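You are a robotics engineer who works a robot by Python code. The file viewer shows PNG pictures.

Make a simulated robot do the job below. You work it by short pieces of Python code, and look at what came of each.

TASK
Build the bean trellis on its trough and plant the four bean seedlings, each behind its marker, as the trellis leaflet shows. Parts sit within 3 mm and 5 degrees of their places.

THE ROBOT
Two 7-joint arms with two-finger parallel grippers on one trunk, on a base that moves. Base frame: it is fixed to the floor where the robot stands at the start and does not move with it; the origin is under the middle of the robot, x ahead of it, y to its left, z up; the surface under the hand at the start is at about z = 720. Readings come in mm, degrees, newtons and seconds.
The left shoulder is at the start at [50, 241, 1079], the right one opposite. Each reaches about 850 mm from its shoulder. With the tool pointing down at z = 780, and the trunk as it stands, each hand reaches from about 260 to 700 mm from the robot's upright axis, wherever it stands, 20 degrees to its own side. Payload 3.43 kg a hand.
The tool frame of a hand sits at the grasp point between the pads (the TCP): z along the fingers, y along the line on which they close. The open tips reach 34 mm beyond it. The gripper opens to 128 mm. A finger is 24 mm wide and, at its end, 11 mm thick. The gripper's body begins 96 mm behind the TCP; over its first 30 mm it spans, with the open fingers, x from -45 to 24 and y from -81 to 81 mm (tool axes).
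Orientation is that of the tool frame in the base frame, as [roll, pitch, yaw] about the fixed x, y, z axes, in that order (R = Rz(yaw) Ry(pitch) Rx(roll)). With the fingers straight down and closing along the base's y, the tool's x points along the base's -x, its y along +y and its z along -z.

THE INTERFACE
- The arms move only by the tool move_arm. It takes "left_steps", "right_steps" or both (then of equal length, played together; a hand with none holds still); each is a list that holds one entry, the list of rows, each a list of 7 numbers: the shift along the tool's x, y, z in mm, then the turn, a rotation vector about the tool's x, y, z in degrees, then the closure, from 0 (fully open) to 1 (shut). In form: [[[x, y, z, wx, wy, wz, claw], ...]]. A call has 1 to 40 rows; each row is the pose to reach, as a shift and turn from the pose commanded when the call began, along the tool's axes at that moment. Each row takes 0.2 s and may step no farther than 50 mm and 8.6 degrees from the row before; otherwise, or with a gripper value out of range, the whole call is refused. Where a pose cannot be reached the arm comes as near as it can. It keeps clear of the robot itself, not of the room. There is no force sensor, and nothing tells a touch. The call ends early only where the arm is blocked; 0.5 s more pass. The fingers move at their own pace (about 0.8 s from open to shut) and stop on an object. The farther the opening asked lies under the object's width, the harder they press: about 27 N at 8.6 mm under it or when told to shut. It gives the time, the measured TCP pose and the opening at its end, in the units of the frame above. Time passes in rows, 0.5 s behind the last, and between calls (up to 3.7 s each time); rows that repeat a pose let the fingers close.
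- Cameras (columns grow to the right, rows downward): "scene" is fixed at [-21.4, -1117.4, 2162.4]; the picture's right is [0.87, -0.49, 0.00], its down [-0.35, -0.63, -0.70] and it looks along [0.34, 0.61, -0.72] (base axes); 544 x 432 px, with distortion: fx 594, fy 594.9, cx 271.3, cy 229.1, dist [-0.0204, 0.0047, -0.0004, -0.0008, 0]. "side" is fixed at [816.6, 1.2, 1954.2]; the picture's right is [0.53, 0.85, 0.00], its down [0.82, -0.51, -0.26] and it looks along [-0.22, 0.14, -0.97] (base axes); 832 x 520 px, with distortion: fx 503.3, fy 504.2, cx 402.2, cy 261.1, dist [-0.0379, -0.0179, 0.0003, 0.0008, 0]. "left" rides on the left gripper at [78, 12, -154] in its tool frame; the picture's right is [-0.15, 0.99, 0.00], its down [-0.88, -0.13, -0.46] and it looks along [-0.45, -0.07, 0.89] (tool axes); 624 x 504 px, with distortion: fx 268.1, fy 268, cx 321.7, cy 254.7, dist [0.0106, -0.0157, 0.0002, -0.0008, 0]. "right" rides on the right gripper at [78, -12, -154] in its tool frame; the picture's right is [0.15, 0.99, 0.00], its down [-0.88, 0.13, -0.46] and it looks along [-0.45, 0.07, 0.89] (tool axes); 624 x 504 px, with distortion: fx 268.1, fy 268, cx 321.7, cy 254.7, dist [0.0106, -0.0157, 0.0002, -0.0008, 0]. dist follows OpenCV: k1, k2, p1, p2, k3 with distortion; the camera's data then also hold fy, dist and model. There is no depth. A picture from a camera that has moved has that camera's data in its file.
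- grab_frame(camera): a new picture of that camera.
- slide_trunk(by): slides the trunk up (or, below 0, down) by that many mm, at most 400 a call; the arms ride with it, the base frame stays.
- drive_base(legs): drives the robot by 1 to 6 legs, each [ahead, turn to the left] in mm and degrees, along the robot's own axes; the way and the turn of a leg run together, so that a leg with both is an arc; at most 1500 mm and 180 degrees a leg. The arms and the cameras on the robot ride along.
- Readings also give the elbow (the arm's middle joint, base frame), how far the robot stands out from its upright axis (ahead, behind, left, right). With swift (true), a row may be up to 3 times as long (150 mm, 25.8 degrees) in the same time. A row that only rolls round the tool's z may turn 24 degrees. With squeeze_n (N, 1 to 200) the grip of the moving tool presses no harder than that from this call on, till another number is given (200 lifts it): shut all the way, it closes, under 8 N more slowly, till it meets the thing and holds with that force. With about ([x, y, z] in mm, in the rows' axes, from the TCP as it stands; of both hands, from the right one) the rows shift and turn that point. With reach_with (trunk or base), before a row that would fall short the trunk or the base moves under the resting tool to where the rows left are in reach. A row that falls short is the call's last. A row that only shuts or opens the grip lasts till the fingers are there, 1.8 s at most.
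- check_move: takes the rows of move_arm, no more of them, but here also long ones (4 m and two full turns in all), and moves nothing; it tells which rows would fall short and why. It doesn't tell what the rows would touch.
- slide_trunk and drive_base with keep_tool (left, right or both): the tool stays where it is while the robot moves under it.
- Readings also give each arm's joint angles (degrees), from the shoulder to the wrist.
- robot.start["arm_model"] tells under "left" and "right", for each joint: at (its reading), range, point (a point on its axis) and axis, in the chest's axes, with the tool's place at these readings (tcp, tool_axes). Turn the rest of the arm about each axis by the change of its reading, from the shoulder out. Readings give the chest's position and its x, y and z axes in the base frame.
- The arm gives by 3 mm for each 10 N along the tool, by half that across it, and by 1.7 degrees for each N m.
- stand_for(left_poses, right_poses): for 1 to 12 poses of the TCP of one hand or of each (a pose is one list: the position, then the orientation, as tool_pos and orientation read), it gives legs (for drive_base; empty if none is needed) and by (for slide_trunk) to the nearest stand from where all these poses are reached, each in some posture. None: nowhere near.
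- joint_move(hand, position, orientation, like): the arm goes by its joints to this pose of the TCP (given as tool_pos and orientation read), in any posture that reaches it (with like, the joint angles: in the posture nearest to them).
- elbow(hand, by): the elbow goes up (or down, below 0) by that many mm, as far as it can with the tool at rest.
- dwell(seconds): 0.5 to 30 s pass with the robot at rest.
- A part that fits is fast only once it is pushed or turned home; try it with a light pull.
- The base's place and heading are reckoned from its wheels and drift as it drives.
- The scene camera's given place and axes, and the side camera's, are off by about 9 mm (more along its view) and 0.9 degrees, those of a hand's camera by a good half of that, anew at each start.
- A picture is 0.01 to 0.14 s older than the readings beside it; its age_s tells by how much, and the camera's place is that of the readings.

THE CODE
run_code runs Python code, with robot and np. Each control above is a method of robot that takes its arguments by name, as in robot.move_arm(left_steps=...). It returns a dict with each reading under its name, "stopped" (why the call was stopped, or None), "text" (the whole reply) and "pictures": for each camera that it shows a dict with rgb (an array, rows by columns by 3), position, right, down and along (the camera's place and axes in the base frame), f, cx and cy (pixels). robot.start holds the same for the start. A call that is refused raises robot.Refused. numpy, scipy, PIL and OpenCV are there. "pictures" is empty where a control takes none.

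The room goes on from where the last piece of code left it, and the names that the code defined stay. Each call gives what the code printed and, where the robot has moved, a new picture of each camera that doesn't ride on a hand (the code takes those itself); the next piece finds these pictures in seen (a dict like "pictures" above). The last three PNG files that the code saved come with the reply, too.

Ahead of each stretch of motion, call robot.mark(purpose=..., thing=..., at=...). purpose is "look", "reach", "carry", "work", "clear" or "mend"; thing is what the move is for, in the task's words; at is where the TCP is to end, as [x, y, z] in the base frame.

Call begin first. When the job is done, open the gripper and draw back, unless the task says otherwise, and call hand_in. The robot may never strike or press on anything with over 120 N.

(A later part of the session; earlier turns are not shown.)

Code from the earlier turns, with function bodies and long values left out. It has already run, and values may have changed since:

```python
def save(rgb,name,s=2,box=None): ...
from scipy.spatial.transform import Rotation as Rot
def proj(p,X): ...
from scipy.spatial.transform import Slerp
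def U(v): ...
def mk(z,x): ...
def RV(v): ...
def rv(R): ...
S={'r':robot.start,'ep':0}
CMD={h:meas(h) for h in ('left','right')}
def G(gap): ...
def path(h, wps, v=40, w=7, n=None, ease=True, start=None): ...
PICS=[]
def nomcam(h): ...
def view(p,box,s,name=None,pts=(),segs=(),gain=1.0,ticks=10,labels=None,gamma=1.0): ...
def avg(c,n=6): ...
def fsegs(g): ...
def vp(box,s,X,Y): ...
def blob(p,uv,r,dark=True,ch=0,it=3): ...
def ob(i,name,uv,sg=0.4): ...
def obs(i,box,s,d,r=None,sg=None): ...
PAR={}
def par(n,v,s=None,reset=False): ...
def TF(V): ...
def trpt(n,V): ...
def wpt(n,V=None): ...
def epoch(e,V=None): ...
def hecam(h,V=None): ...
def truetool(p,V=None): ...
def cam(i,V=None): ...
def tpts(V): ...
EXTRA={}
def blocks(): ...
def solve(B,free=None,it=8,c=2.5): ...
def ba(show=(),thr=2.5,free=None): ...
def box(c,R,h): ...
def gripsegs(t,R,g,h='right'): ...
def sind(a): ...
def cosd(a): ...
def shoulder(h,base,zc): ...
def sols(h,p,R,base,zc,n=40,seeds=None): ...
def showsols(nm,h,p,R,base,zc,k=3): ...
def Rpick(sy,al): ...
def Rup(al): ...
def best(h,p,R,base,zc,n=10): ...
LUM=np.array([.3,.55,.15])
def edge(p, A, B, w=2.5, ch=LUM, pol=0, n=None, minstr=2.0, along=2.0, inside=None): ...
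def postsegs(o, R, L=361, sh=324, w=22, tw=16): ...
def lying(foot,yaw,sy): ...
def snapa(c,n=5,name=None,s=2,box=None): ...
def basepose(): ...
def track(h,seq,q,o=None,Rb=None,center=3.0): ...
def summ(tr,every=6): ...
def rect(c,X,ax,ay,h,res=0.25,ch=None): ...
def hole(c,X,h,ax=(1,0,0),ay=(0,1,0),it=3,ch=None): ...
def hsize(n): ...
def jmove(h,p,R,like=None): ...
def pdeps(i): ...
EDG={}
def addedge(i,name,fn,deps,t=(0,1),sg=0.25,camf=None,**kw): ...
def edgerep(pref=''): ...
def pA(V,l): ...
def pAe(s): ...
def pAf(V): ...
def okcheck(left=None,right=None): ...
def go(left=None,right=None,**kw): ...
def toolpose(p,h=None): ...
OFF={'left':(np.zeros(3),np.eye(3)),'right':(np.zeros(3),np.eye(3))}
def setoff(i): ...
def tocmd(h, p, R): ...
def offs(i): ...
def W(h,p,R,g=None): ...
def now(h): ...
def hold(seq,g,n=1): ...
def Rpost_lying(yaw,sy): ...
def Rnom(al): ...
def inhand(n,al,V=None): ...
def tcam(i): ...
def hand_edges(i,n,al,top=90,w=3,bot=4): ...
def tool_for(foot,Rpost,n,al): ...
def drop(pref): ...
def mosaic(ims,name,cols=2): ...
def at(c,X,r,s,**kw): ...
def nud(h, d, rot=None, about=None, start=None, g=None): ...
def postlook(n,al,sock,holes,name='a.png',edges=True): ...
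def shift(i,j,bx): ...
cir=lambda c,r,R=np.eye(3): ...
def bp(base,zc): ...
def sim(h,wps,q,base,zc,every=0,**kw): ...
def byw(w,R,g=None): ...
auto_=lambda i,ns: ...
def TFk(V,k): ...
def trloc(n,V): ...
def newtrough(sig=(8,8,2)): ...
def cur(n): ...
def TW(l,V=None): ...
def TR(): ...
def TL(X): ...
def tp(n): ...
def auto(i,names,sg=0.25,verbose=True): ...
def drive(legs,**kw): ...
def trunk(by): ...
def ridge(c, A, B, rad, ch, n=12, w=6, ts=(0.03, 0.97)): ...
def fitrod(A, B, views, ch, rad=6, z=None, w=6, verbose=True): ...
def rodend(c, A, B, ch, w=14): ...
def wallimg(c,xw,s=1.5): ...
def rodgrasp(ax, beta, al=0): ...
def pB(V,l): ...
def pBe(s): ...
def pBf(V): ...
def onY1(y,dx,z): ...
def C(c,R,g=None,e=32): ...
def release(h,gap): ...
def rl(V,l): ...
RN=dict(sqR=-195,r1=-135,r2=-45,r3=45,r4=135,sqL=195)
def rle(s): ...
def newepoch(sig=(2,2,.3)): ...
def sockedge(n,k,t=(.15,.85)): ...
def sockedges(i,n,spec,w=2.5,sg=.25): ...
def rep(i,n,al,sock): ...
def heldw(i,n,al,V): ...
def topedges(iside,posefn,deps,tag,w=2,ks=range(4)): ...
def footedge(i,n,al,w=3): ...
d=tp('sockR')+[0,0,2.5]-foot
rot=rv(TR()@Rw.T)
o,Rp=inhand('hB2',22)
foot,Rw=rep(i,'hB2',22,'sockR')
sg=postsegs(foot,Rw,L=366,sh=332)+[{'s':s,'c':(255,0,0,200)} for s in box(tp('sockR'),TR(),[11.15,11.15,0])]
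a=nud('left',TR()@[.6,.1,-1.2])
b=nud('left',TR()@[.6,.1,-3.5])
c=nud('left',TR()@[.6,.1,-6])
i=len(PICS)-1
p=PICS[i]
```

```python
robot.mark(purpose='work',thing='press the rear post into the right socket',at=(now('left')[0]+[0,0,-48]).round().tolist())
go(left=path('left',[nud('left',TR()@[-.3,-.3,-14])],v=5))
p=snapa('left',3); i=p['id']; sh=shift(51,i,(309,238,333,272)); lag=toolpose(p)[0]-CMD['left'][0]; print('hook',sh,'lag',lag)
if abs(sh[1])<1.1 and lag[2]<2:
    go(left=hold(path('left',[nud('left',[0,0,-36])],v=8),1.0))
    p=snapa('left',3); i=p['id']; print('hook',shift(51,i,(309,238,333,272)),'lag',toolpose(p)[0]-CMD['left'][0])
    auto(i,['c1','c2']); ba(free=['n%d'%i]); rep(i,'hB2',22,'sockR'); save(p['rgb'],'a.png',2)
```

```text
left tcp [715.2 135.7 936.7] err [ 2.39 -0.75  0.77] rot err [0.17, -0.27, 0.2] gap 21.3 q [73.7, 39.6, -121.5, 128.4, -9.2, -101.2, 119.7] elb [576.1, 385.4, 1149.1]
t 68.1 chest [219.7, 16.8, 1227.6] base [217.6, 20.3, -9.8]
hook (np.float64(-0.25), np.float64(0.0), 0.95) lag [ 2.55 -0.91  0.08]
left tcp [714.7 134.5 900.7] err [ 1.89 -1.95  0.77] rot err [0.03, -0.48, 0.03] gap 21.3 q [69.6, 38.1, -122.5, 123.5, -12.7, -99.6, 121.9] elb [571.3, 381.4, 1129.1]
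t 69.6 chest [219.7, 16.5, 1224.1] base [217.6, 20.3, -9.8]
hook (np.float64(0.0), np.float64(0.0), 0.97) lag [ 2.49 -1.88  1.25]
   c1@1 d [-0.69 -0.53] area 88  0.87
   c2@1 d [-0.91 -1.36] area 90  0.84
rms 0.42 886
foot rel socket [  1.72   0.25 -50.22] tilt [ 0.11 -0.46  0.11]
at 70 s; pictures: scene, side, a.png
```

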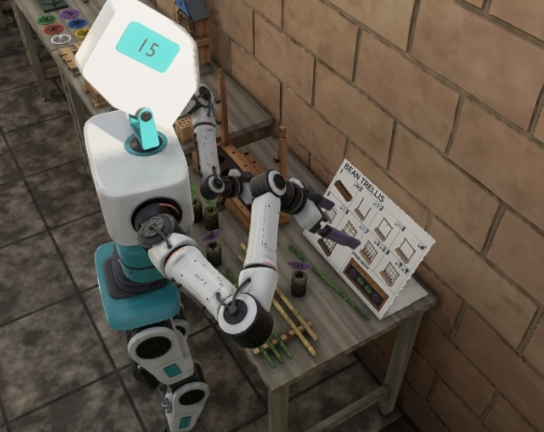

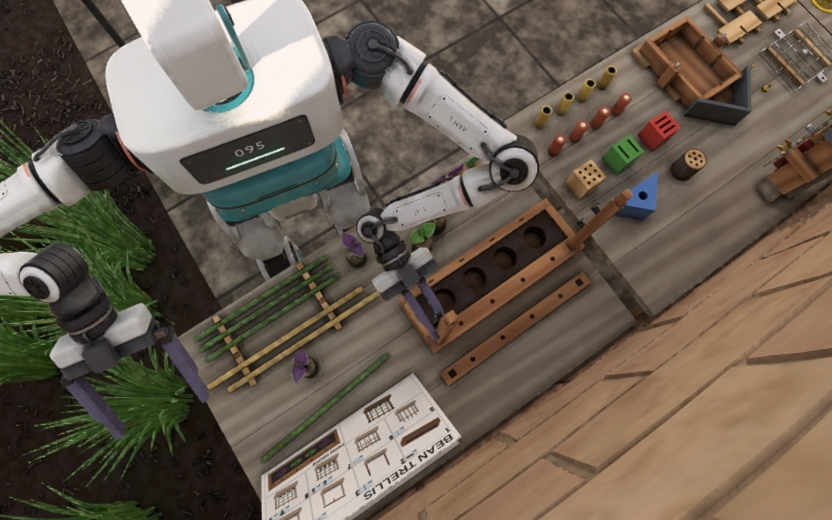

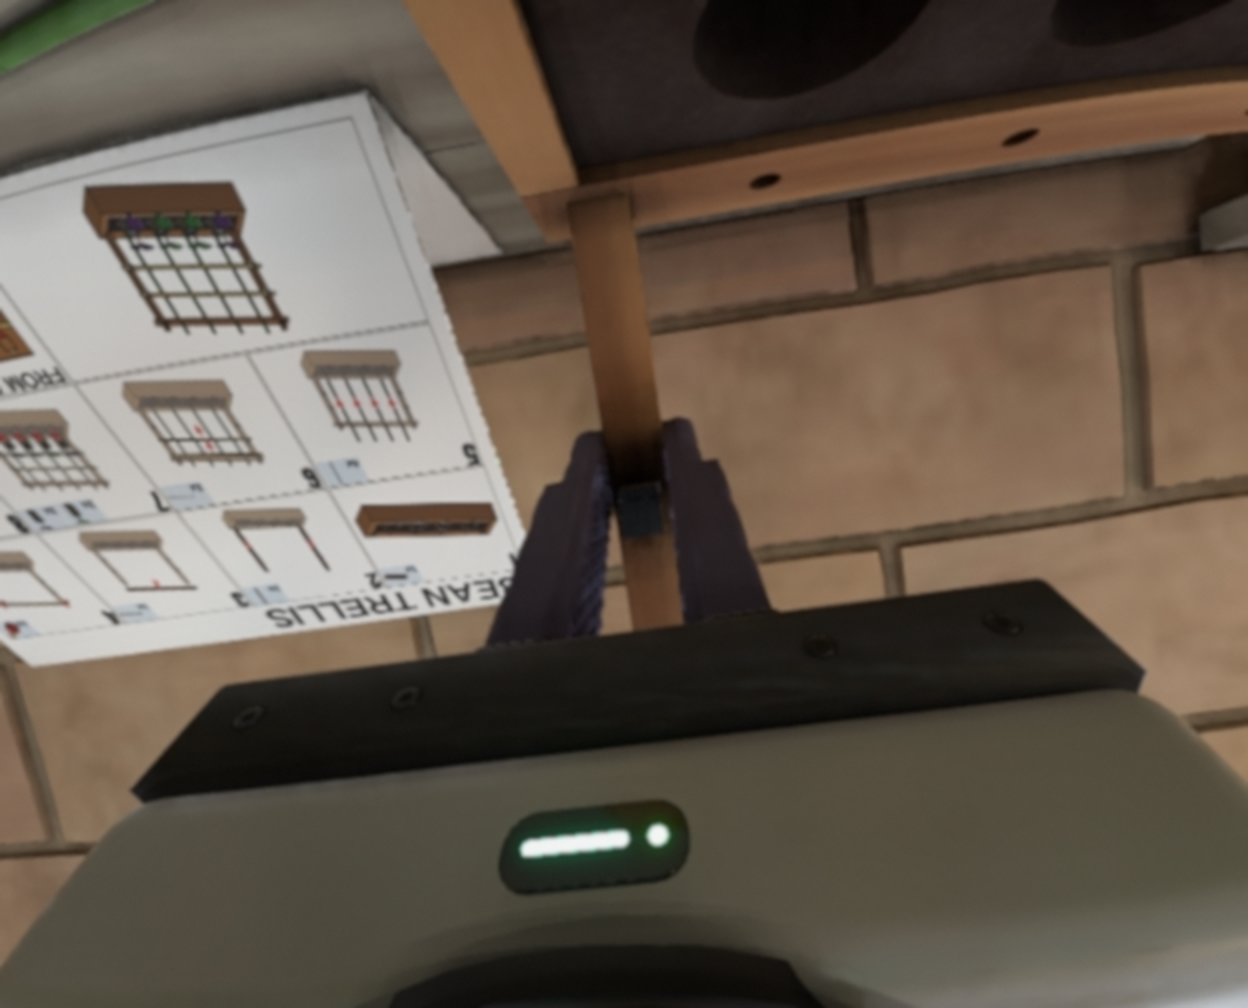

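```python
a=nud('left',[0,0,-2.2]); b=nud('left',[0,0,0.3])
go(left=[a,a,b],quiet=True)
RR=RV([0,0,PAR['rl'][2]])@mk([0,sind(20),-cosd(20)],[0,1,0])
gR=rl(PAR,[0,-14,0]); gR[2]=720+1.0+34*cosd(20)+12*sind(20); print(gR)
robot.mark(purpose='clear',thing='right post',at=(now('left')[0]+[-65,0,15]).round().tolist())
release('left',52)
OFF['left']=(np.array([2.2,-1.4,0.3]),np.eye(3))
t,R=now('left')
Rms=Slerp([0,1],Rot.from_matrix([R,RR]))([.03,.5,.95]).as_matrix()
s=path('left',[W('left',t+[-62,0,16],Rms[0],G(52)),W('left',[680,250,935],Rms[1],G(52)),W('left',gR+[-25,0,120],Rms[2],G(50)),W('left',gR+[0,0,45],RR,G(48))],v=38)
s2=path('left',[W('left',gR,RR,G(48))],start=s[-1],v=15)
print(len(s),okcheck(s+s2)); tr_=track('left',s+s2,np.array(S['r']['left_joint angles'])); summ(tr_,4)
for x in s[:12]: print(x[0]+34*x[1][:,2])
up=path('left',[W('left',[gR[0],gR[1],1120],RR),W('left',[800,310,1165],RR),W('left',[740,316,1160],RR),W('left',[740,316,1118],RR)],start=s2[-1])
summ(track('left',up,tr_[-1][0]),4)
```

```text
[822.11 304.36 757.05]
gap 52.1 t 71.7
21 True
  max err 12.0 min margin 2 min elbow z 1107
      [  67.   39. -122.  129.  -15. -104.  119.] [ 566.  387. 1117.] 0.0
      [  77.   53. -124.  142.   -3.  -90.   99.] [ 542.  445. 1169.] 5.4
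      [ 114.   73. -143.  141.   31.  -60.   57.] [ 459.  517. 1252.] 0.0
      [ 118.   68. -138.  123.   67.  -60.   11.] [ 479.  502. 1272.] 0.0
      [ 103.   49. -129.   91.   87.  -68.  -27.] [ 559.  428. 1262.] 0.0
      [  83.   33. -121.   61.   86.  -70.  -45.] [ 598.  354. 1182.] 0.0
      [  74.   31. -112.   52.   80.  -70.  -48.] [ 593.  342. 1139.] 0.0
      [  74.   31. -112.   52.   80.  -70.  -48.] [ 593.  342. 1139.] 0.0
[715.88 137.42 893.7 ]
[682.41 136.97 901.88]
[681.27 138.82 904.01]
[681.16 147.31 905.48]
[681.58 160.92 906.54]
[682.48 177.97 907.19]
[683.81 196.75 907.43]
[685.51 215.56 907.27]
[687.53 232.7  906.68]
[689.84 246.45 905.68]
[693.77 256.9  903.86]
[702.39 267.59 900.25]
  max err 0.2 min margin 6 min elbow z 1152
      [  76.   34. -110.   57.   78.  -73.  -47.] [ 592.  356. 1152.] 0.0
      [  94.   43. -107.   74.   82.  -91.  -46.] [ 581.  398. 1235.] 0.0
      [ 114.   41. -111.   71.   93. -103.  -52.] [ 568.  392. 1317.] 0.2
      [ 129.   51. -119.   93.  100. -106.  -43.] [ 517.  442. 1348.] 0.2
      [ 128.   51. -122.   95.  100. -102.  -42.] [ 518.  443. 1345.] 0.2
at 72 s; pictures: scene, side
```

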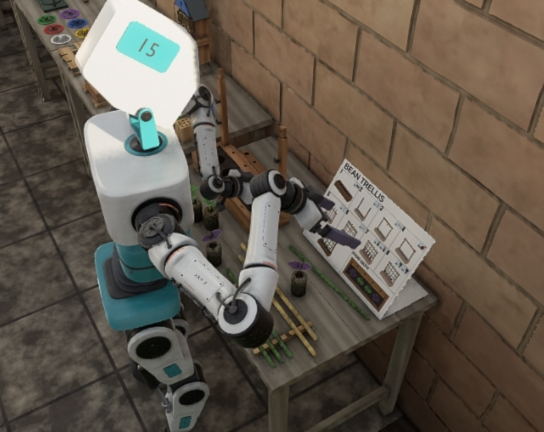

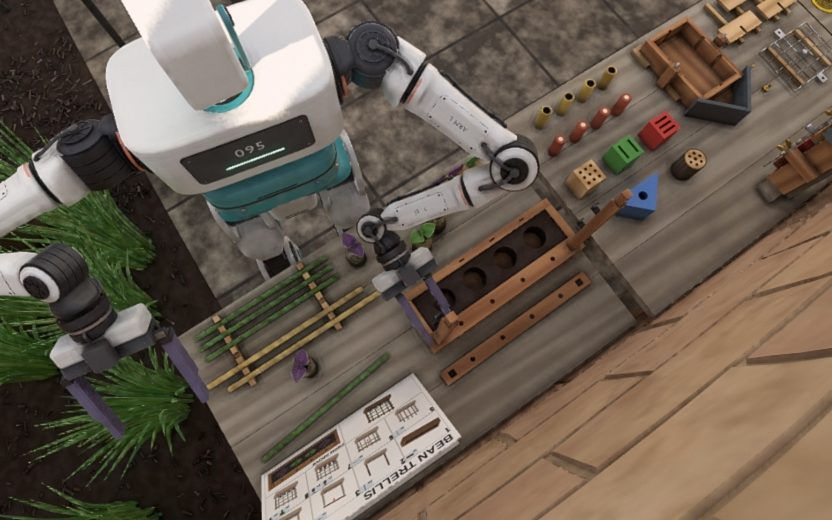

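```python
Rms=Slerp([0,1],Rot.from_matrix([R,RR]))([.04,.5,.95]).as_matrix()
s=path('left',[W('left',t+[-58,0,-6],Rms[0],G(52)),W('left',[685,262,880],Rms[1],G(52)),W('left',gR+[-25,0,112],Rms[2],G(50)),W('left',gR+[0,0,45],RR,G(48))],v=38)
tr_=track('left',s,np.array(S['r']['left_joint angles'])); summ(tr_,0)
# clearance of hand corners to the right post and its hooks
pts=np.array([[sx*12,sy*42,z] for sx in (-1,1) for sy in (-1,1) for z in (34,-10,-90)]+[[sx*24,sy*63,z] for sx in (-1,1) for sy in (-1,1) for z in (-97,-150)]+[[95,12,-160],[-45,0,-100]])
def clear_posts(s,pts=pts):
    te,Re=epoch(S['ep']); out=[]
    for p,R,g in s:
        X=(p+pts@R.T)@Re.T+te; L=np.array([TL(x) for x in X])
        dx=np.maximum(0,np.abs(L[:,0]+11)-22); dy=np.maximum(0,np.abs(np.abs(L[:,1])-195)-11); dz=np.maximum(0,L[:,2]-318)
        out.append((np.sqrt(dx**2+dy**2+dz**2).min().round(),L[:,2].min().round()))
    return out
print(clear_posts(s))
robot.mark(purpose='reach',thing='top rail',at=gR.round().tolist())
go(s); p=snapa('left',name='a.png'); print(p['id']); snapa('side',8); snapa('scene',8)
```

```text
max err 0.2 min margin 6 min elbow z 1103
[(np.float64(28.0), np.float64(73.0)), (np.float64(36.0), np.float64(67.0)), (np.float64(35.0), np.float64(60.0)), (np.float64(30.0), np.float64(54.0)), (np.float64(29.0), np.float64(48.0)), (np.float64(30.0), np.float64(44.0)), (np.float64(42.0), np.float64(40.0)), (np.float64(60.0), np.float64(36.0)), (np.float64(76.0), np.float64(34.0)), (np.float64(88.0), np.float64(32.0)), (np.float64(98.0), np.float64(31.0)), (np.float64(99.0), np.float64(31.0)), (np.float64(98.0), np.float64(32.0)), (np.float64(98.0), np.float64(33.0)), (np.float64(96.0), np.float64(32.0)), (np.float64(92.0), np.float64(32.0)), (np.float64(88.0), np.float64(31.0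)), (np.float64(85.0), np.float64(17.0)), (np.float64(83.0), np.float64(-16.0)), (np.float64(82.0), np.float64(-34.0))]
left tcp [816.7 304.1 801.4] err [ 1.23 -1.94 -0.35] rot err [0.1, 0.0, 0.09] gap 48.1 q [83.8, 32.7, -122.3, 60.2, 87.5, -69.9, -45.2] elb [598.1, 353.6, 1184.0]
t 76.5 chest [219.8, 15.4, 1223.2] base [217.6, 20.3, -9.8]
56
at 77 s; pictures: scene, side, a.png
```

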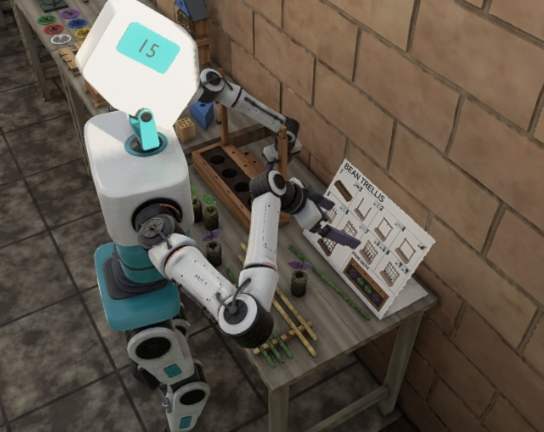

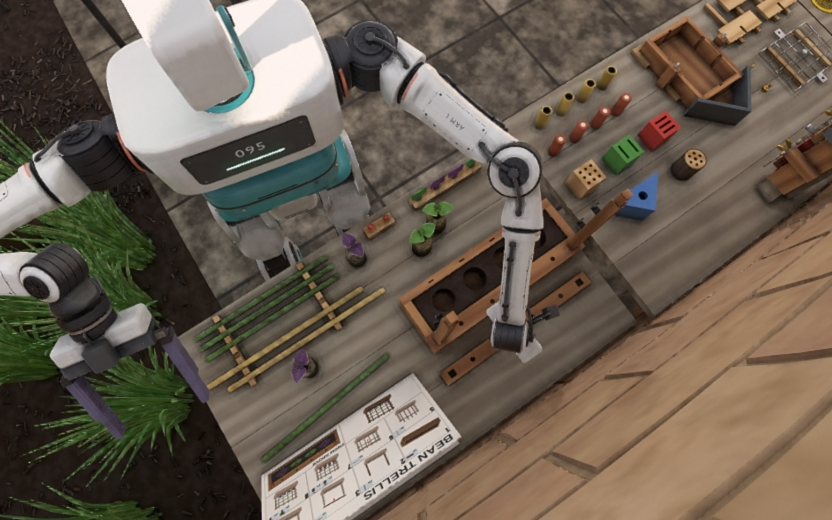

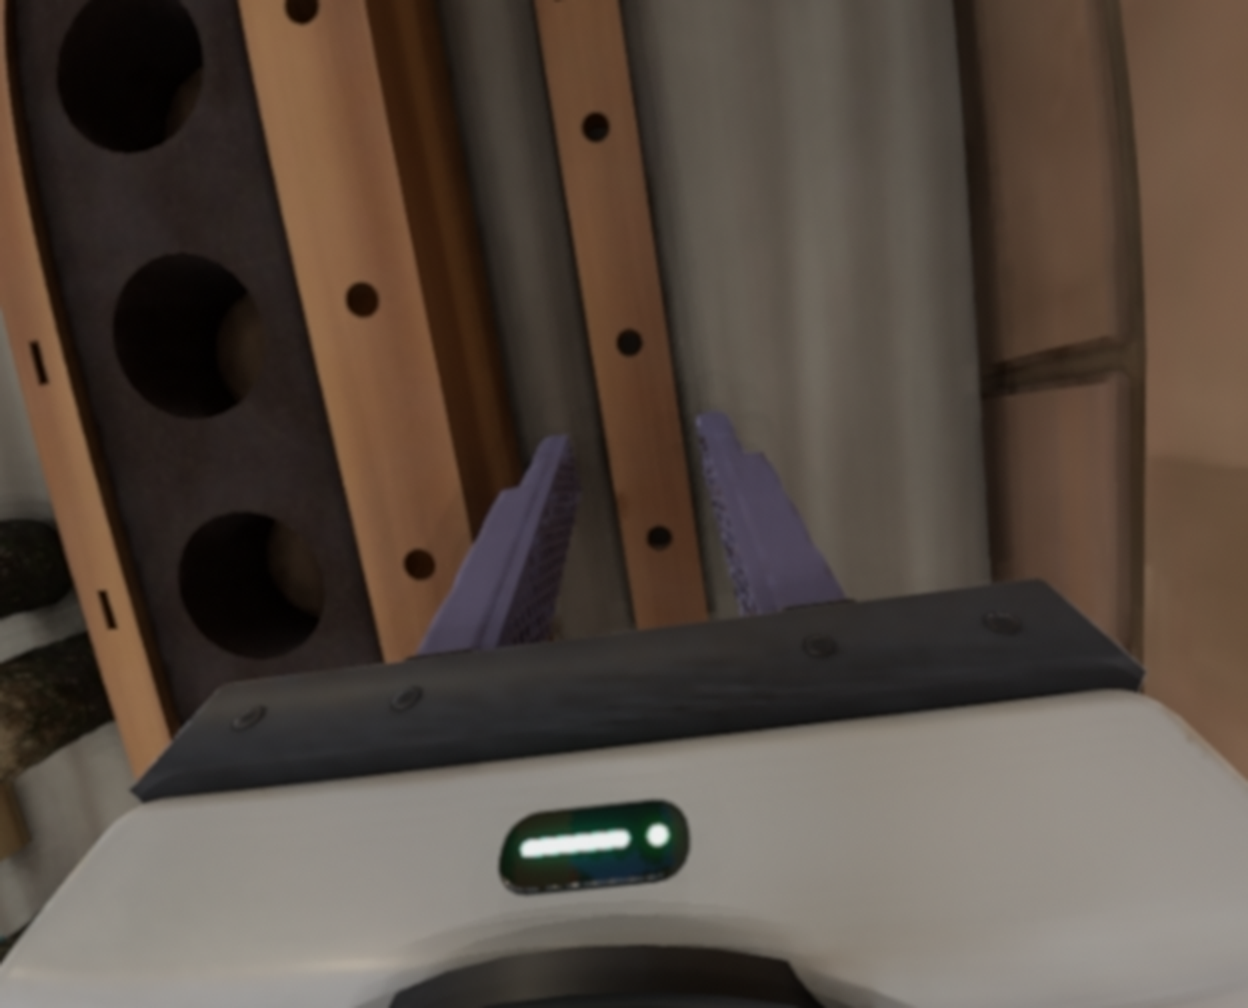

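```python
def troughcheck(i,ns=('c1','c2','c3','c4','s1','s2','s3','s4')):
    out={}
    for n in ns:
        r=hole(cam(i),tp(n),hsize(n))
        if r and not r[2] and r[3]>.25: out[n]=(r[0]-tp(n))[:2].round(1).tolist()
    print('trough',out)
troughcheck(57)
auto(56,['c2','c3','s2','s3','r2','r3','r4']); 
par('lean',[0,0,0,0],1.0)   # right post (about x, about y), left post
def postpose(s,V,k=None):
    o,R=TFk(V,S['te'] if k is None else k); l=V['lean'][:2] if s<0 else V['lean'][2:]
    Rl=R@RV([l[0],l[1],0]); return o+R@[0,s*V['tr'][4],-25]-Rl@[0,0,25],Rl
for w in (2.5,1.5):
    topedges(57,lambda V:postpose(-1,V,1),['lean','tp1','tr'],'tR',w=w); topedges(57,lambda V:postpose(1,V,1),['lean','tp1','tr'],'tL',w=w)
    ba(show=('lean','ten','n56','ep2','tp1','rl') if w<2 else (),free=None if w<2 else ['lean','n56','ep2'])
edgerep('tR'); edgerep('tL')
ims=[]
for s_ in (-1,1):
    o,R=postpose(s_,PAR); print('top',TL(o+R@[0,0,366])); sg=postsegs(o,R,L=366,sh=332)
    ims+=[at(cam(57),o+R@[0,0,355],15,15,segs=sg,gamma=.8),at(cam(57),o+R@[0,0,355],15,15,gamma=.8),at(cam(58),o+R@[0,0,350],15,15,segs=sg,gamma=.8)]
mosaic(ims,'a.png',3)
```

```text
trough {'c2': [0.2, 0.0], 'c3': [5.8, 5.3], 'c4': [-0.0, 0.2], 's1': [0.3, 0.1], 's2': [-0.1, -0.2], 's3': [-0.0, -0.2]}
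   c2@1 d [0.59 0.01] area 103  0.81
   c3@1 d [0.28 0.01] area 102  0.81
   s2@1 d [ 0.95 -0.47] area 59  0.79
   s3@1 d [ 0.63 -0.5 ] area 62  0.82
   r2 d [0.56 0.45] area 108  0.84
   r3 d [0.36 0.21] area 112  0.83
   r4 d [-0.07  0.27] area 112  0.88
rms 0.49 916
rms 0.47 916
tp1 [739.67 330.65   2.36] +- [0.38 0.29 0.07]
rl [821.6  318.36   2.36 731.67] +- [0.37 0.32 0.07 0.36]
ep2 [ 3.89  0.72 -0.33] +- [0.54 0.56 0.11]
ten [ 16.48 365.79] +- [0.13 1.91]
lean [ 0.11  0.04 -0.07 -0.23] +- [0.1  0.1  0.22 0.1 ]
n56 [ 0.11 -0.05  0.12 -0.01  0.02 -0.03] +- [0.5  0.41 0.31 0.08 0.08 0.09]
(57, 'tR0') 2 mean 0.11 sd 0.01
(57, 'tR1') 2 mean -0.13 sd 0.03
(57, 'tR2') 2 mean 0.11 sd 0.22
(57, 'tR3') 2 mean -0.13 sd 0.03
(57, 'tL0') 2 mean -0.46 sd 0.00
(57, 'tL1') 2 mean -0.15 sd 0.00
(57, 'tL2') 2 mean -0.48 sd 0.06
(57, 'tL3') 2 mean -0.14 sd 0.04
top [   0.26 -195.52  316.  ]
top [ -1.36 195.3  316.  ]
at 77 s; pictures: a.png
```

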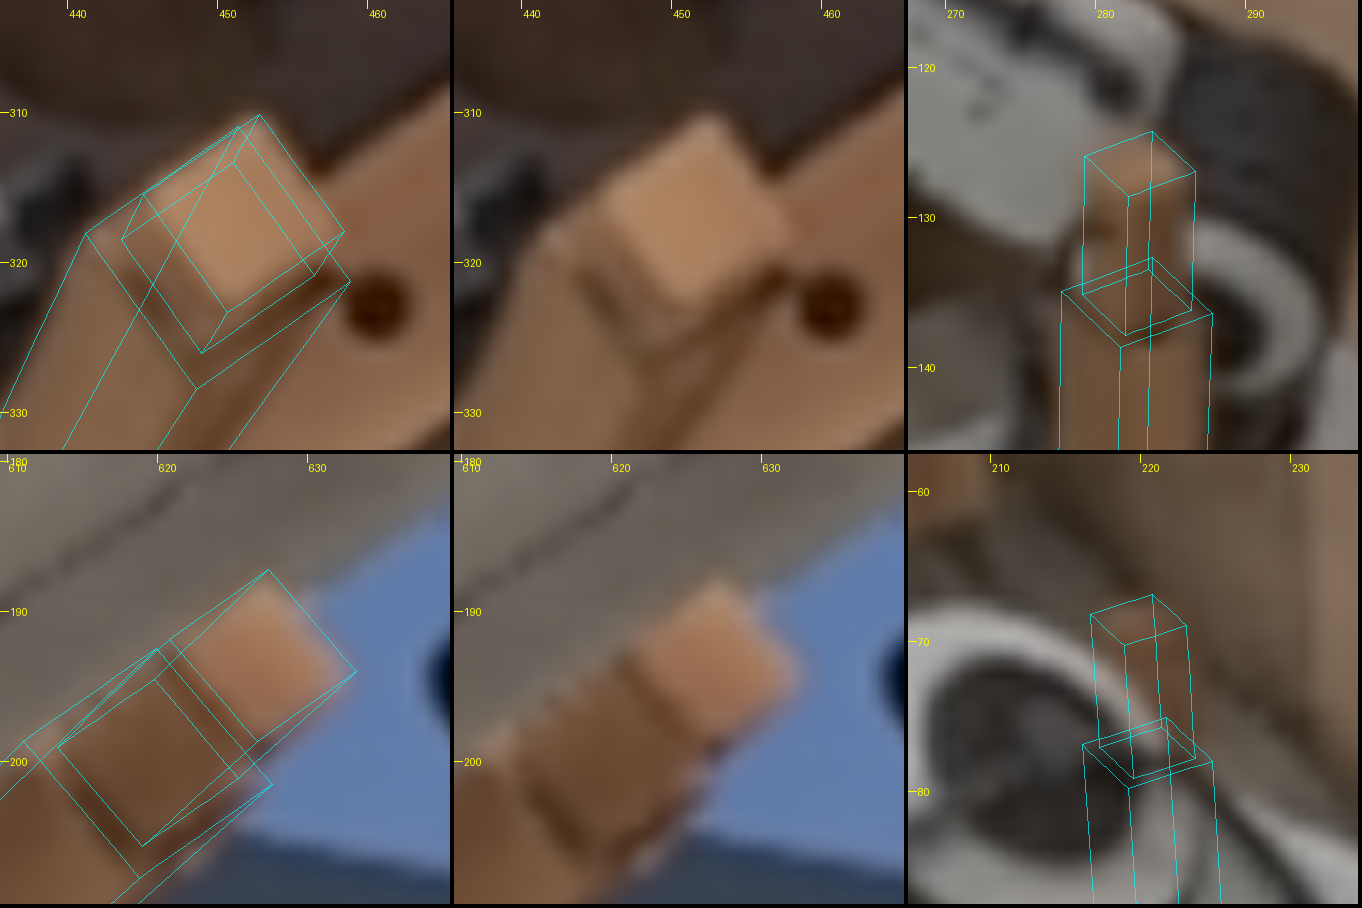

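```python
def topedges(iside,posefn,deps,tag,w=2,ks=range(4),ch=LUM):
    a=[(-1,-1),(-1,1),(1,1),(1,-1)]
    for k in ks:
        def fn(V,k=k):
            o,R=posefn(V); h=V['ten'][0]/2; A=np.array([*a[k],0.]); B=np.array([*a[(k+1)%4],0.]); z=np.array([0,0,V['ten'][1]])
            return o+R@(h*(A*.8+B*.2)+z),o+R@(h*(A*.2+B*.8)+z)
        A,B=fn(PAR); o,R=posefn(PAR)
        addedge(iside,tag+str(k),fn,deps+['ten'],pol=1,ch=ch,inside=U(o+R@[0,0,PAR['ten'][1]]-(A+B)/2)*.5,w=w,n=2,sg=.25)
for w in (2,1.5):
    topedges(57,lambda V:postpose(1,V,1),['lean','tp1','tr'],'tL',w=w,ch=np.array([1,0,-.7])); ba(free=['lean'],show=('lean',))
edgerep('tL')
for s_ in (-1,1): o,R=postpose(s_,PAR); print('top',TL(o+R@[0,0,366]))
setoff(56); print(OFF['left'][0])
RR=RV([0,0,PAR['rl'][2]])@mk([0,sind(20),-cosd(20)],[0,1,0])
gR=rl(PAR,[0,-12,0]); gR[2]=720+1.0+34*cosd(20)+12*sind(20)
go(left=hold(path('left',[W('left',gR,RR,G(44))],v=14),1.0))
p=snapa('left',5,'a.png'); iR=p['id']; print(iR,toolpose(p)[0]-CMD['left'][0]); snapa('side',5)
```

```text
rms 0.44 916
lean [ 0.11  0.04 -0.03 -0.09] +- [0.03 0.03 0.04 0.04]
rms 0.44 916
lean [ 0.11  0.04 -0.03 -0.09] +- [0.03 0.03 0.04 0.04]
(57, 'tL0') 2 mean -0.07 sd 0.04
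(57, 'tL1') 2 mean -0.32 sd 0.01
(57, 'tL2') 2 mean -0.07 sd 0.06
(57, 'tL3') 2 mean -0.31 sd 0.08
top [   0.26 -195.52  316.  ]
top [ -0.52 195.09 316.  ]
[ 1.16 -2.1   0.2 ]
left tcp [817.9 306.4 755.7] err [ 0.91 -2.61 -1.16] rot err [0.09, 0.15, -0.21] gap 32.8 q [76.7, 28.5, -121.8, 50.2, 88.3, -65.6, -48.7] elb [597.3, 331.4, 1152.4]
t 78.8 chest [220.4, 15.7, 1227.0] base [217.6, 20.3, -9.8]
59 [ 1.48 -2.3  -1.01]
at 79 s; pictures: scene, side, a.png
```

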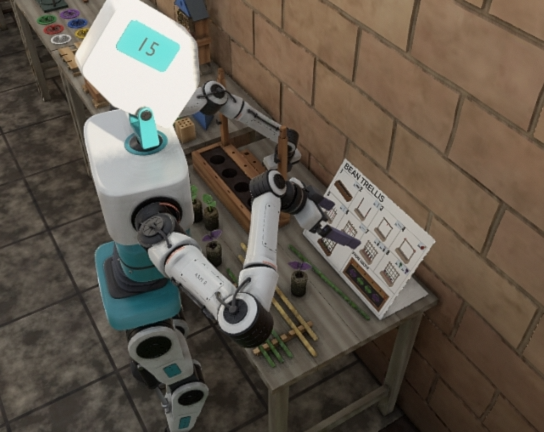

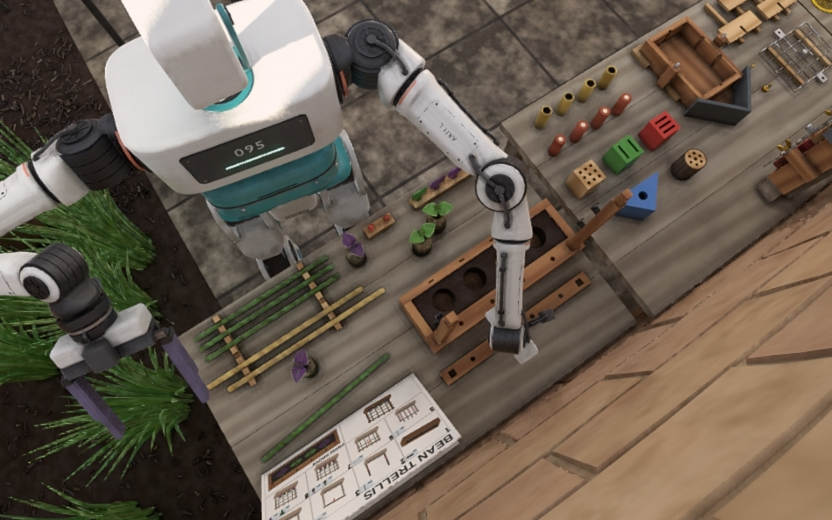

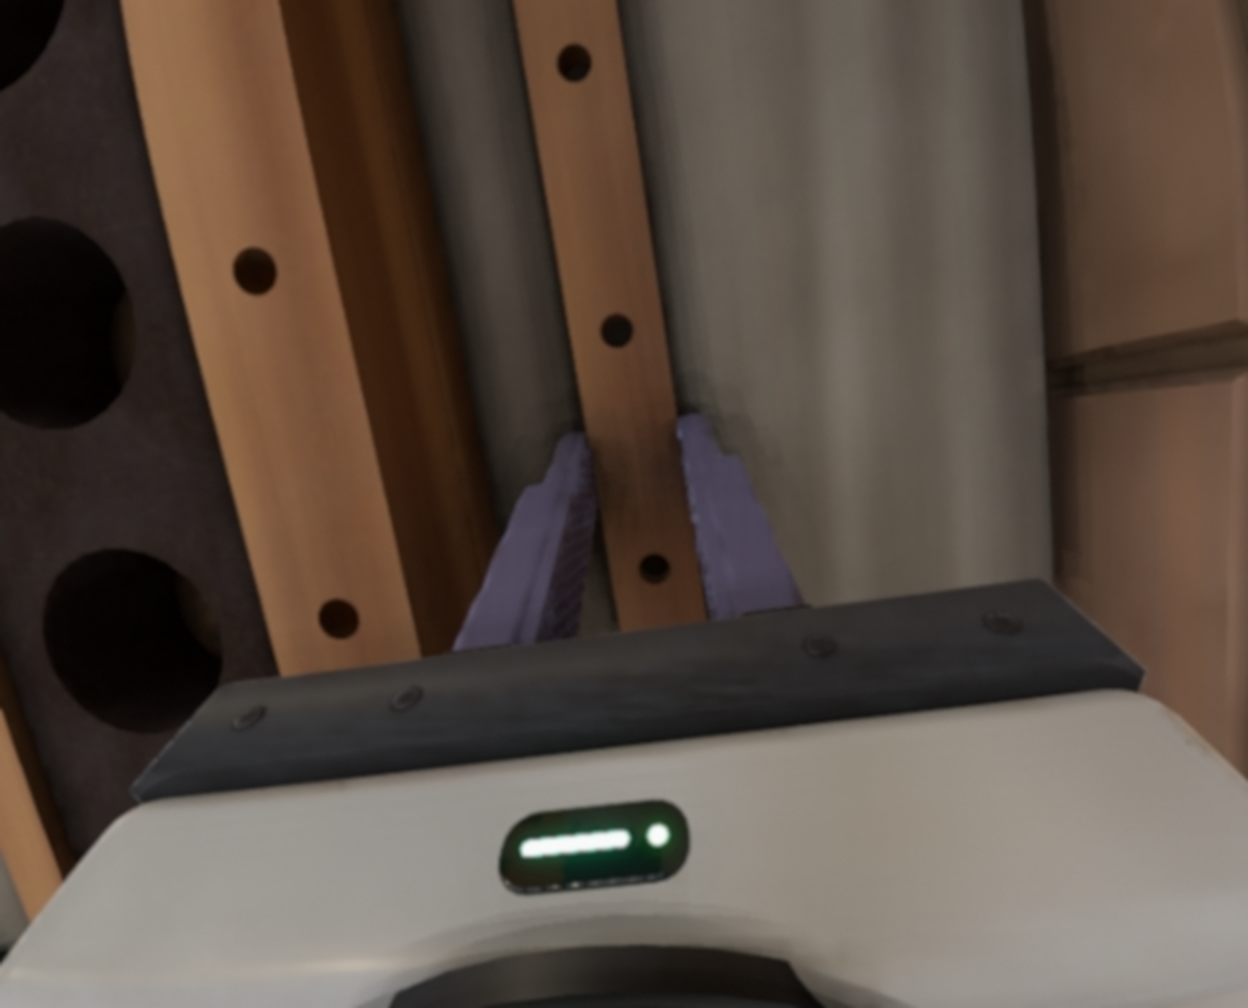

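```python
auto(iR,['c2','c3']); ba(free=['n%d'%iR])
t,R=truetool(PICS[iR]); RnR=mk([0,sind(20),-cosd(20)],[0,1,0]).T
o0=R.T@(rl(PAR,[0,0,0])-t); r0=rv(R.T@RV([0,0,PAR['rl'][2]])@RnR.T); print(o0,r0)
par('hR',[*o0,*r0],[1,1,.7,.4,.25,.4],reset=True)
def railin(V,n='hR'): d=V[n]; return d[:3].copy(),RV(d[3:])@RnR
def rail_own(i,n='hR'):
    c=tcam(i)(PAR); o,R=railin(PAR,n); uv={}
    for k in ('r2','r3','r4'):
        X=o+R@[0,RN[k],0]; r=hole(c,X,10.5,ax=R[:,0],ay=R[:,1]); print('  ',k,R.T@(r[0]-X),'area %.0f'%r[1],r[2],'%.2f'%r[3])
        if not r[2]: uv[k]=proj(c,r[0])
    EXTRA[(i,n+'own')]=([n,'he_left'],lambda V:np.concatenate([(proj(tcam(i)(V),(lambda o,R:o+R@[0,RN[k],0])(*railin(V,n)))-uv[k])/.2 for k in uv]))
rail_own(iR); ba(free=['hR'],show=('hR',))
def rail_tool(c,Rw,n='hR'):
    o,R=railin(PAR,n); Rt=Rw@R.T; return np.array(c)-Rt@o,Rt
pv,Rv=rail_tool(TW([0,-.2,316+12+12]),TR()); print(pv)
robot.mark(purpose='carry',thing='top rail onto the posts',at=(pv-[0,0,46]).round().tolist())
t,R=now('left')
s=path('left',[W('left',t+[0,0,60],R),W('left',[t[0]-3,t[1]+4,1080],R),W('left',[t[0]-12,t[1]+8,pv[2]+8],R),W('left',pv+[25,-2,14],Rv),W('left',pv,Rv)],v=36)
print(len(s),okcheck(s)); summ(track('left',s,np.array(S['r']['left_joint angles'])),4)
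te,Re=epoch(S['ep']); o,Rr=railin(PAR)
for x in s[-9:]: print(TL(Re@(x[0]+x[1]@(o+Rr@[-17,0,-12]))+te))
```

```text
c2@1 d [ 0.78 -0.6 ] area 99  0.83
   c3@1 d [ 0.77 -0.99] area 101  0.85
rms 0.44 920
[ 2.33  0.07 27.15] [-0.03  0.01 -0.29]
   r2 [-0.14  0.39 -0.  ] area 111 False 0.89
   r3 [-0.01  0.25  0.  ] area 115 False 0.83
   r4 [-0.05  0.23  0.  ] area 113 False 0.88
rms 0.44 926
hR [ 2.55 -0.03 27.43 -0.04  0.03 -0.27] +- [0.16 0.1  0.3  0.38 0.17 0.15]
[ 740.2   318.7  1164.65]
15 True
  max err 0.2 min margin 8 min elbow z 1166
      [  79.   32. -120.   56.   86.  -68.  -47.] [ 599.  345. 1166.] 0.0
      [  92.   42. -110.   72.   83.  -86.  -46.] [ 584.  393. 1229.] 0.0
      [ 111.   42. -115.   74.   93.  -98.  -50.] [ 569.  399. 1306.] 0.0
      [ 129.   43. -121.   78.  102. -107.  -52.] [ 533.  408. 1370.] 0.2
      [ 135.   48. -126.   91.  104. -105.  -46.] [ 509.  434. 1374.] 0.0
[ 62.03 -11.79 154.72]
[ 61.47 -11.01 190.22]
[ 60.79 -10.16 225.68]
[ 59.83  -9.15 263.27]
[ 57.32  -7.51 306.6 ]
[ 52.35  -5.58 334.61]
[ 22.42  -2.58 341.07]
[ -6.14   0.35 337.32]
[-18.1    1.89 327.8 ]
at 79 s; pictures: scene, side
```

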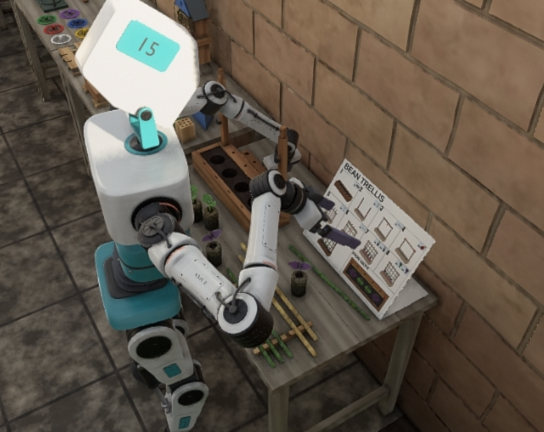

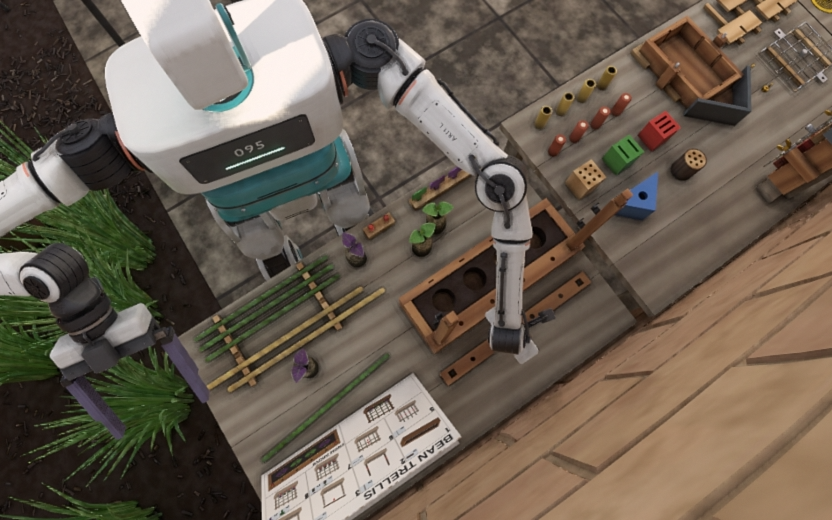

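```python
go(s); p=snapa('left',name='a.png'); i=p['id']; print(i); snapa('side',8); snapa('scene',8)
print('in-hand shift',shift(iR,i,(296,153,322,177)),shift(iR,i,(275,19,300,43)))
def railsegs(o,R):
    sg=box(o+R@[0,0,-6],R,[17,220,6])
    for s_ in (-1,1): sg+=[{'s':q,'c':(255,0,0,220)} for q in box(o+R@[0,195*s_,0],R,[8.4,8.4,0])]
    return sg
def railw(i,V=None,n='hR'):
    V=V or PAR; t,R=truetool(PICS[i],V); o,Rr=railin(V,n); return t+R@o,R@Rr
o,R=railw(i); print(TL(o),rv(R@TR().T))
ims=[]
for s_ in (-1,1):
    X=o+R@[0,190*s_,0]; ims+=[at(cam(i+1),X,24,12,segs=railsegs(o,R),gamma=.8),at(cam(i+1),X,24,12,gamma=.8),at(cam(i+2),X,24,12,segs=railsegs(o,R),gamma=.8)]
mosaic(ims,'b.png',3)
```

```text
left tcp [ 737.1  319.  1163.4] err [ 2.07 -1.86 -1.05] rot err [0.03, 0.02, 0.03] gap 32.8 q [129.3, 49.8, -116.9, 90.0, 100.2, -109.2, -45.3] elb [519.2, 438.7, 1351.0]
t 82.4 chest [221.1, 16.6, 1224.5] base [217.6, 20.3, -9.8]
61
in-hand shift (np.float64(-2.0), np.float64(-0.75), 0.74) (np.float64(0.0), np.float64(-0.25), 0.98)
[  1.58   0.8  338.93] [-0.02 -0.    0.02]
at 82 s; pictures: scene, side, a.png, b.png
```

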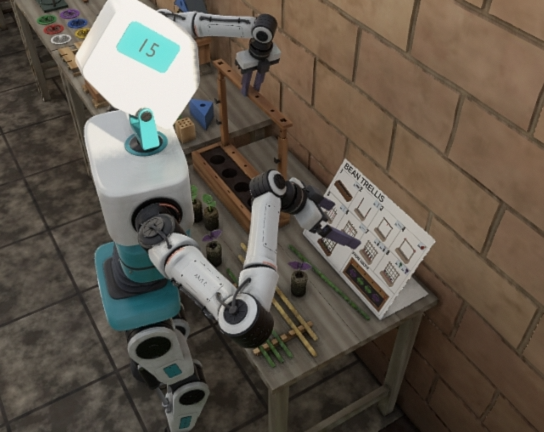

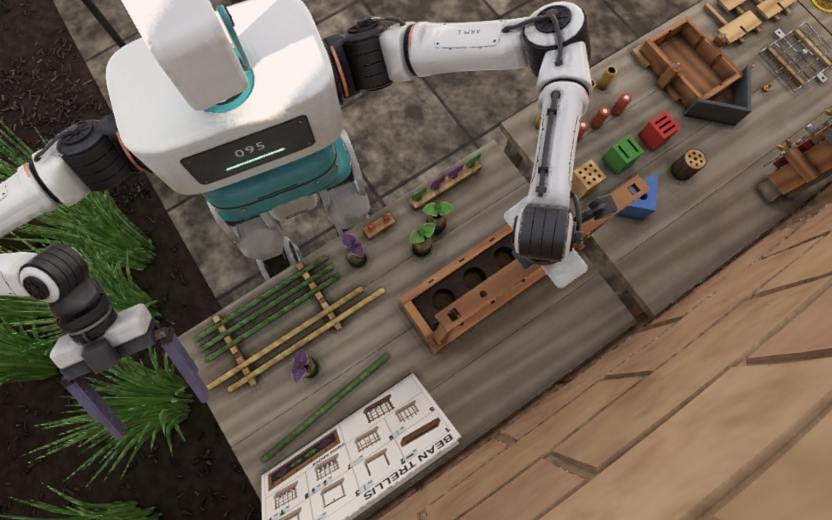

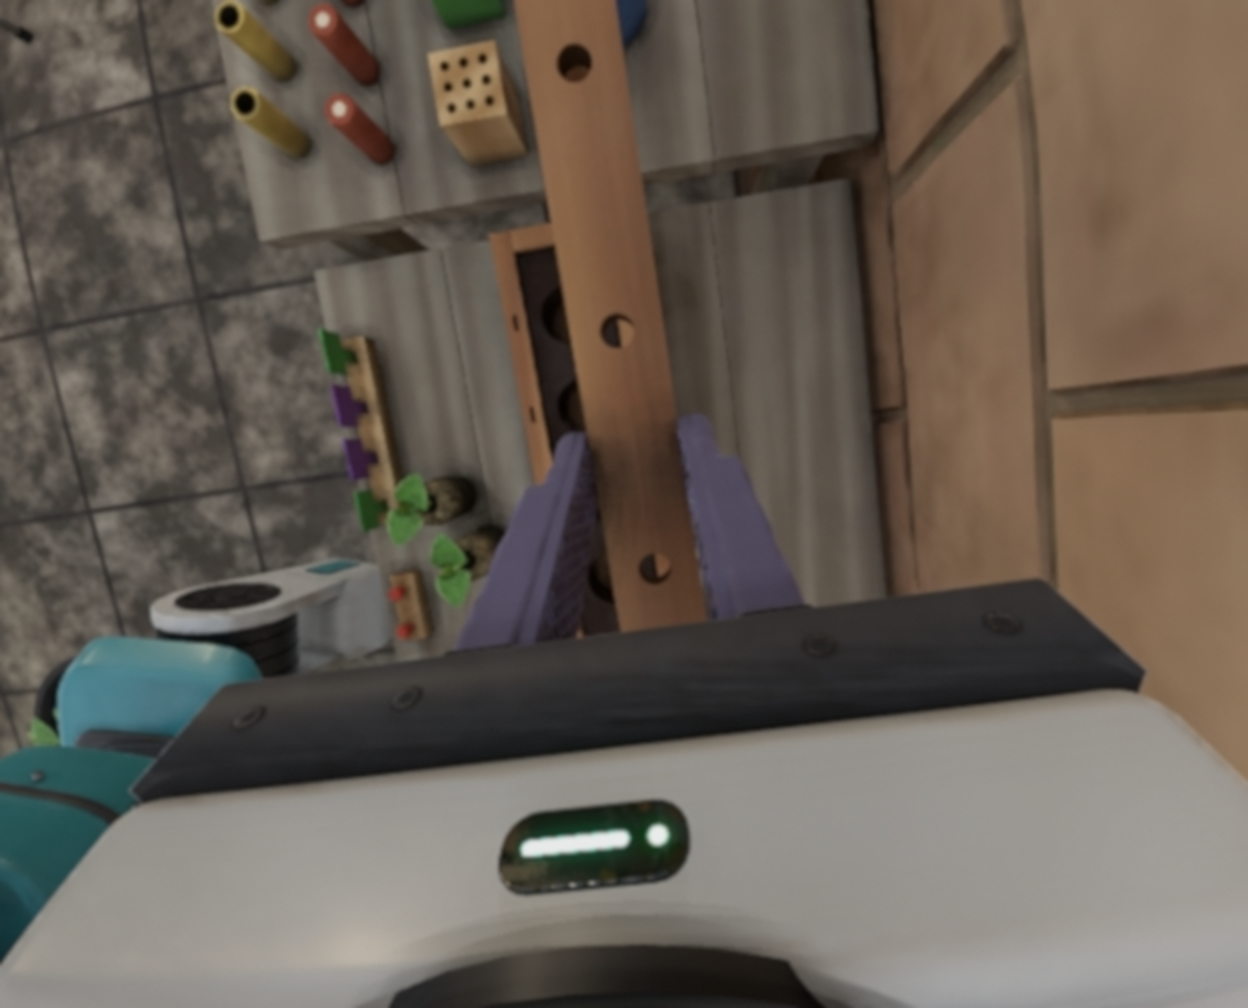

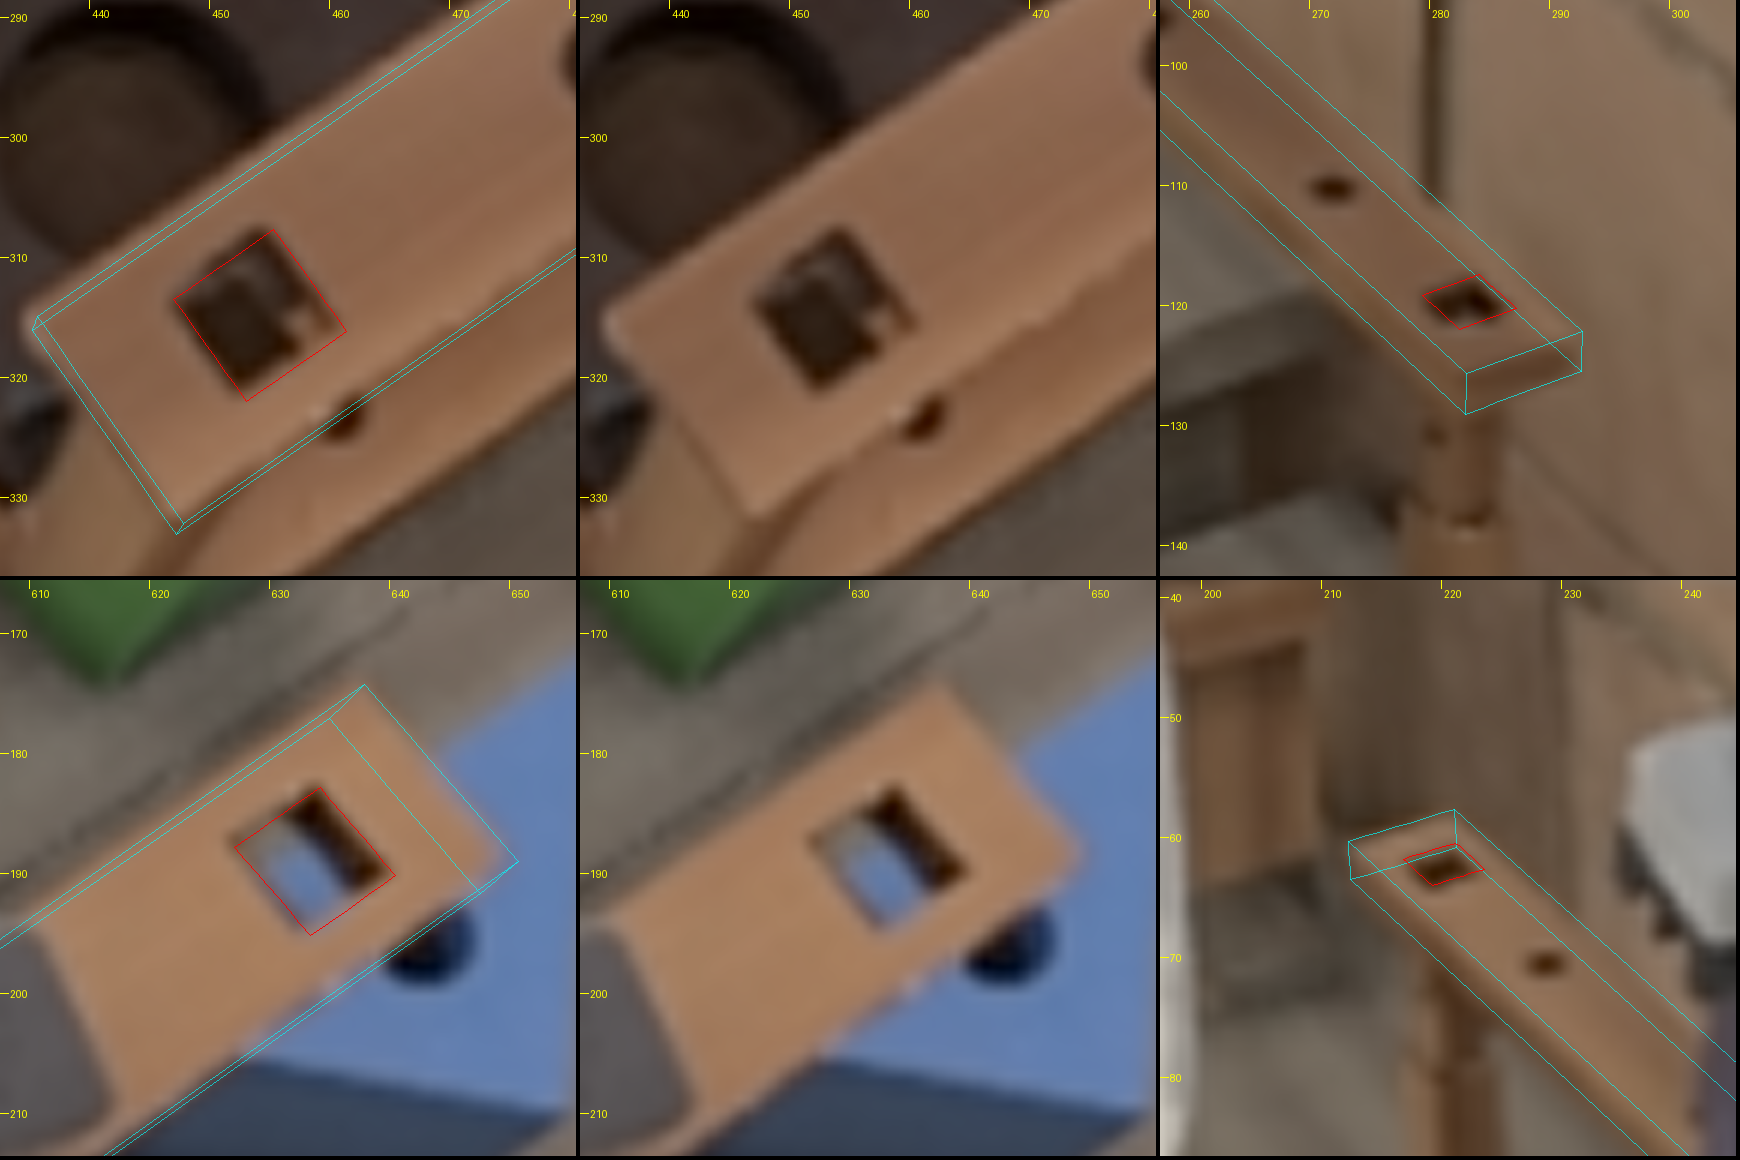

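```python
par('sqw',[16.6],1)
def railfit(i,iside,show=True,ks=range(4)):
    o,R=railw(i); n='rp%d'%i; k=S['te']
    par(n,[*TL(o),*rv(TR().T@R)],[1.5,1.5,.7,.15,.3,.3],reset=True)
    def pose(V): ot,Rt=TFk(V,k); d=V[n]; return ot+Rt@d[:3],Rt@RV(d[3:])
    a=[(-1,-1),(-1,1),(1,1),(1,-1)]
    for w in (2.5,1.5):
        for s_ in (-1,1):
            for e in ks:
                def fn(V,e=e,s_=s_):
                    o,R=pose(V); h=V['sqw'][0]/2; A=np.array([*a[e],0.]); B=np.array([*a[(e+1)%4],0.]); c=np.array([0,195*s_,0])
                    return o+R@(c+h*(A*.8+B*.2)),o+R@(c+h*(A*.2+B*.8))
                A,B=fn(PAR); o,R=pose(PAR)
                addedge(iside,'%ssq%d%d'%(n,s_,e),fn,[n,'sqw'],pol=-1,ch=np.array([1,0,-.6]),inside=U(o+R@[0,195*s_,0]-(A+B)/2)*.5,w=w,n=2,sg=.2)
        B_=[b for b in blocks() if n in b[1]]; solve(B_,[n,'sqw'])
    if show: print([round(float((EXTRA[k_][1](PAR)*EDG[k_][1]).mean()),2) for k_ in EXTRA if isinstance(k_,tuple) and k_[1].startswith(n+'sq')],PAR['sqw'])
    drop(n+'sq'); o,R=pose(PAR); err=[]
    for s_ in (-1,1):
        op,Rp=postpose(s_,PAR); err.append(TR().T@(o+R@[0,195*s_,-12]-(op+Rp@[0,0,366]))); print('hole underside rel tenon top',s_,err[-1])
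    return o,R,np.array(err)
o,R,err=railfit(61,62); print(PAR['rp61'])
for s_,n_ in ((-1,'sqR'),(1,'sqL'),(-1,'r1'),(1,'r4')):
    X=o+R@[0,RN[n_],0]; uv=blob(PICS[63],proj(cam(63),X),3.5); print(n_,'scene residual',np.array(uv)-proj(cam(63),X))
```

```text
[0.07, 0.03, 0.06, 0.03, -0.03, -0.06, -0.04, -0.04] [17.14]
hole underside rel tenon top -1 [-0.07  0.7  11.02]
hole underside rel tenon top 1 [ 0.85  0.09 10.67]
[  0.26   0.19 338.84  -0.05  -0.    -0.02]
sqR scene residual [-0.17 -0.18]
sqL scene residual [-0.05  0.23]
r1 scene residual [-0.31  0.19]
r4 scene residual [0.04 0.13]
at 82 s; pictures: none, as the robot has not moved
```

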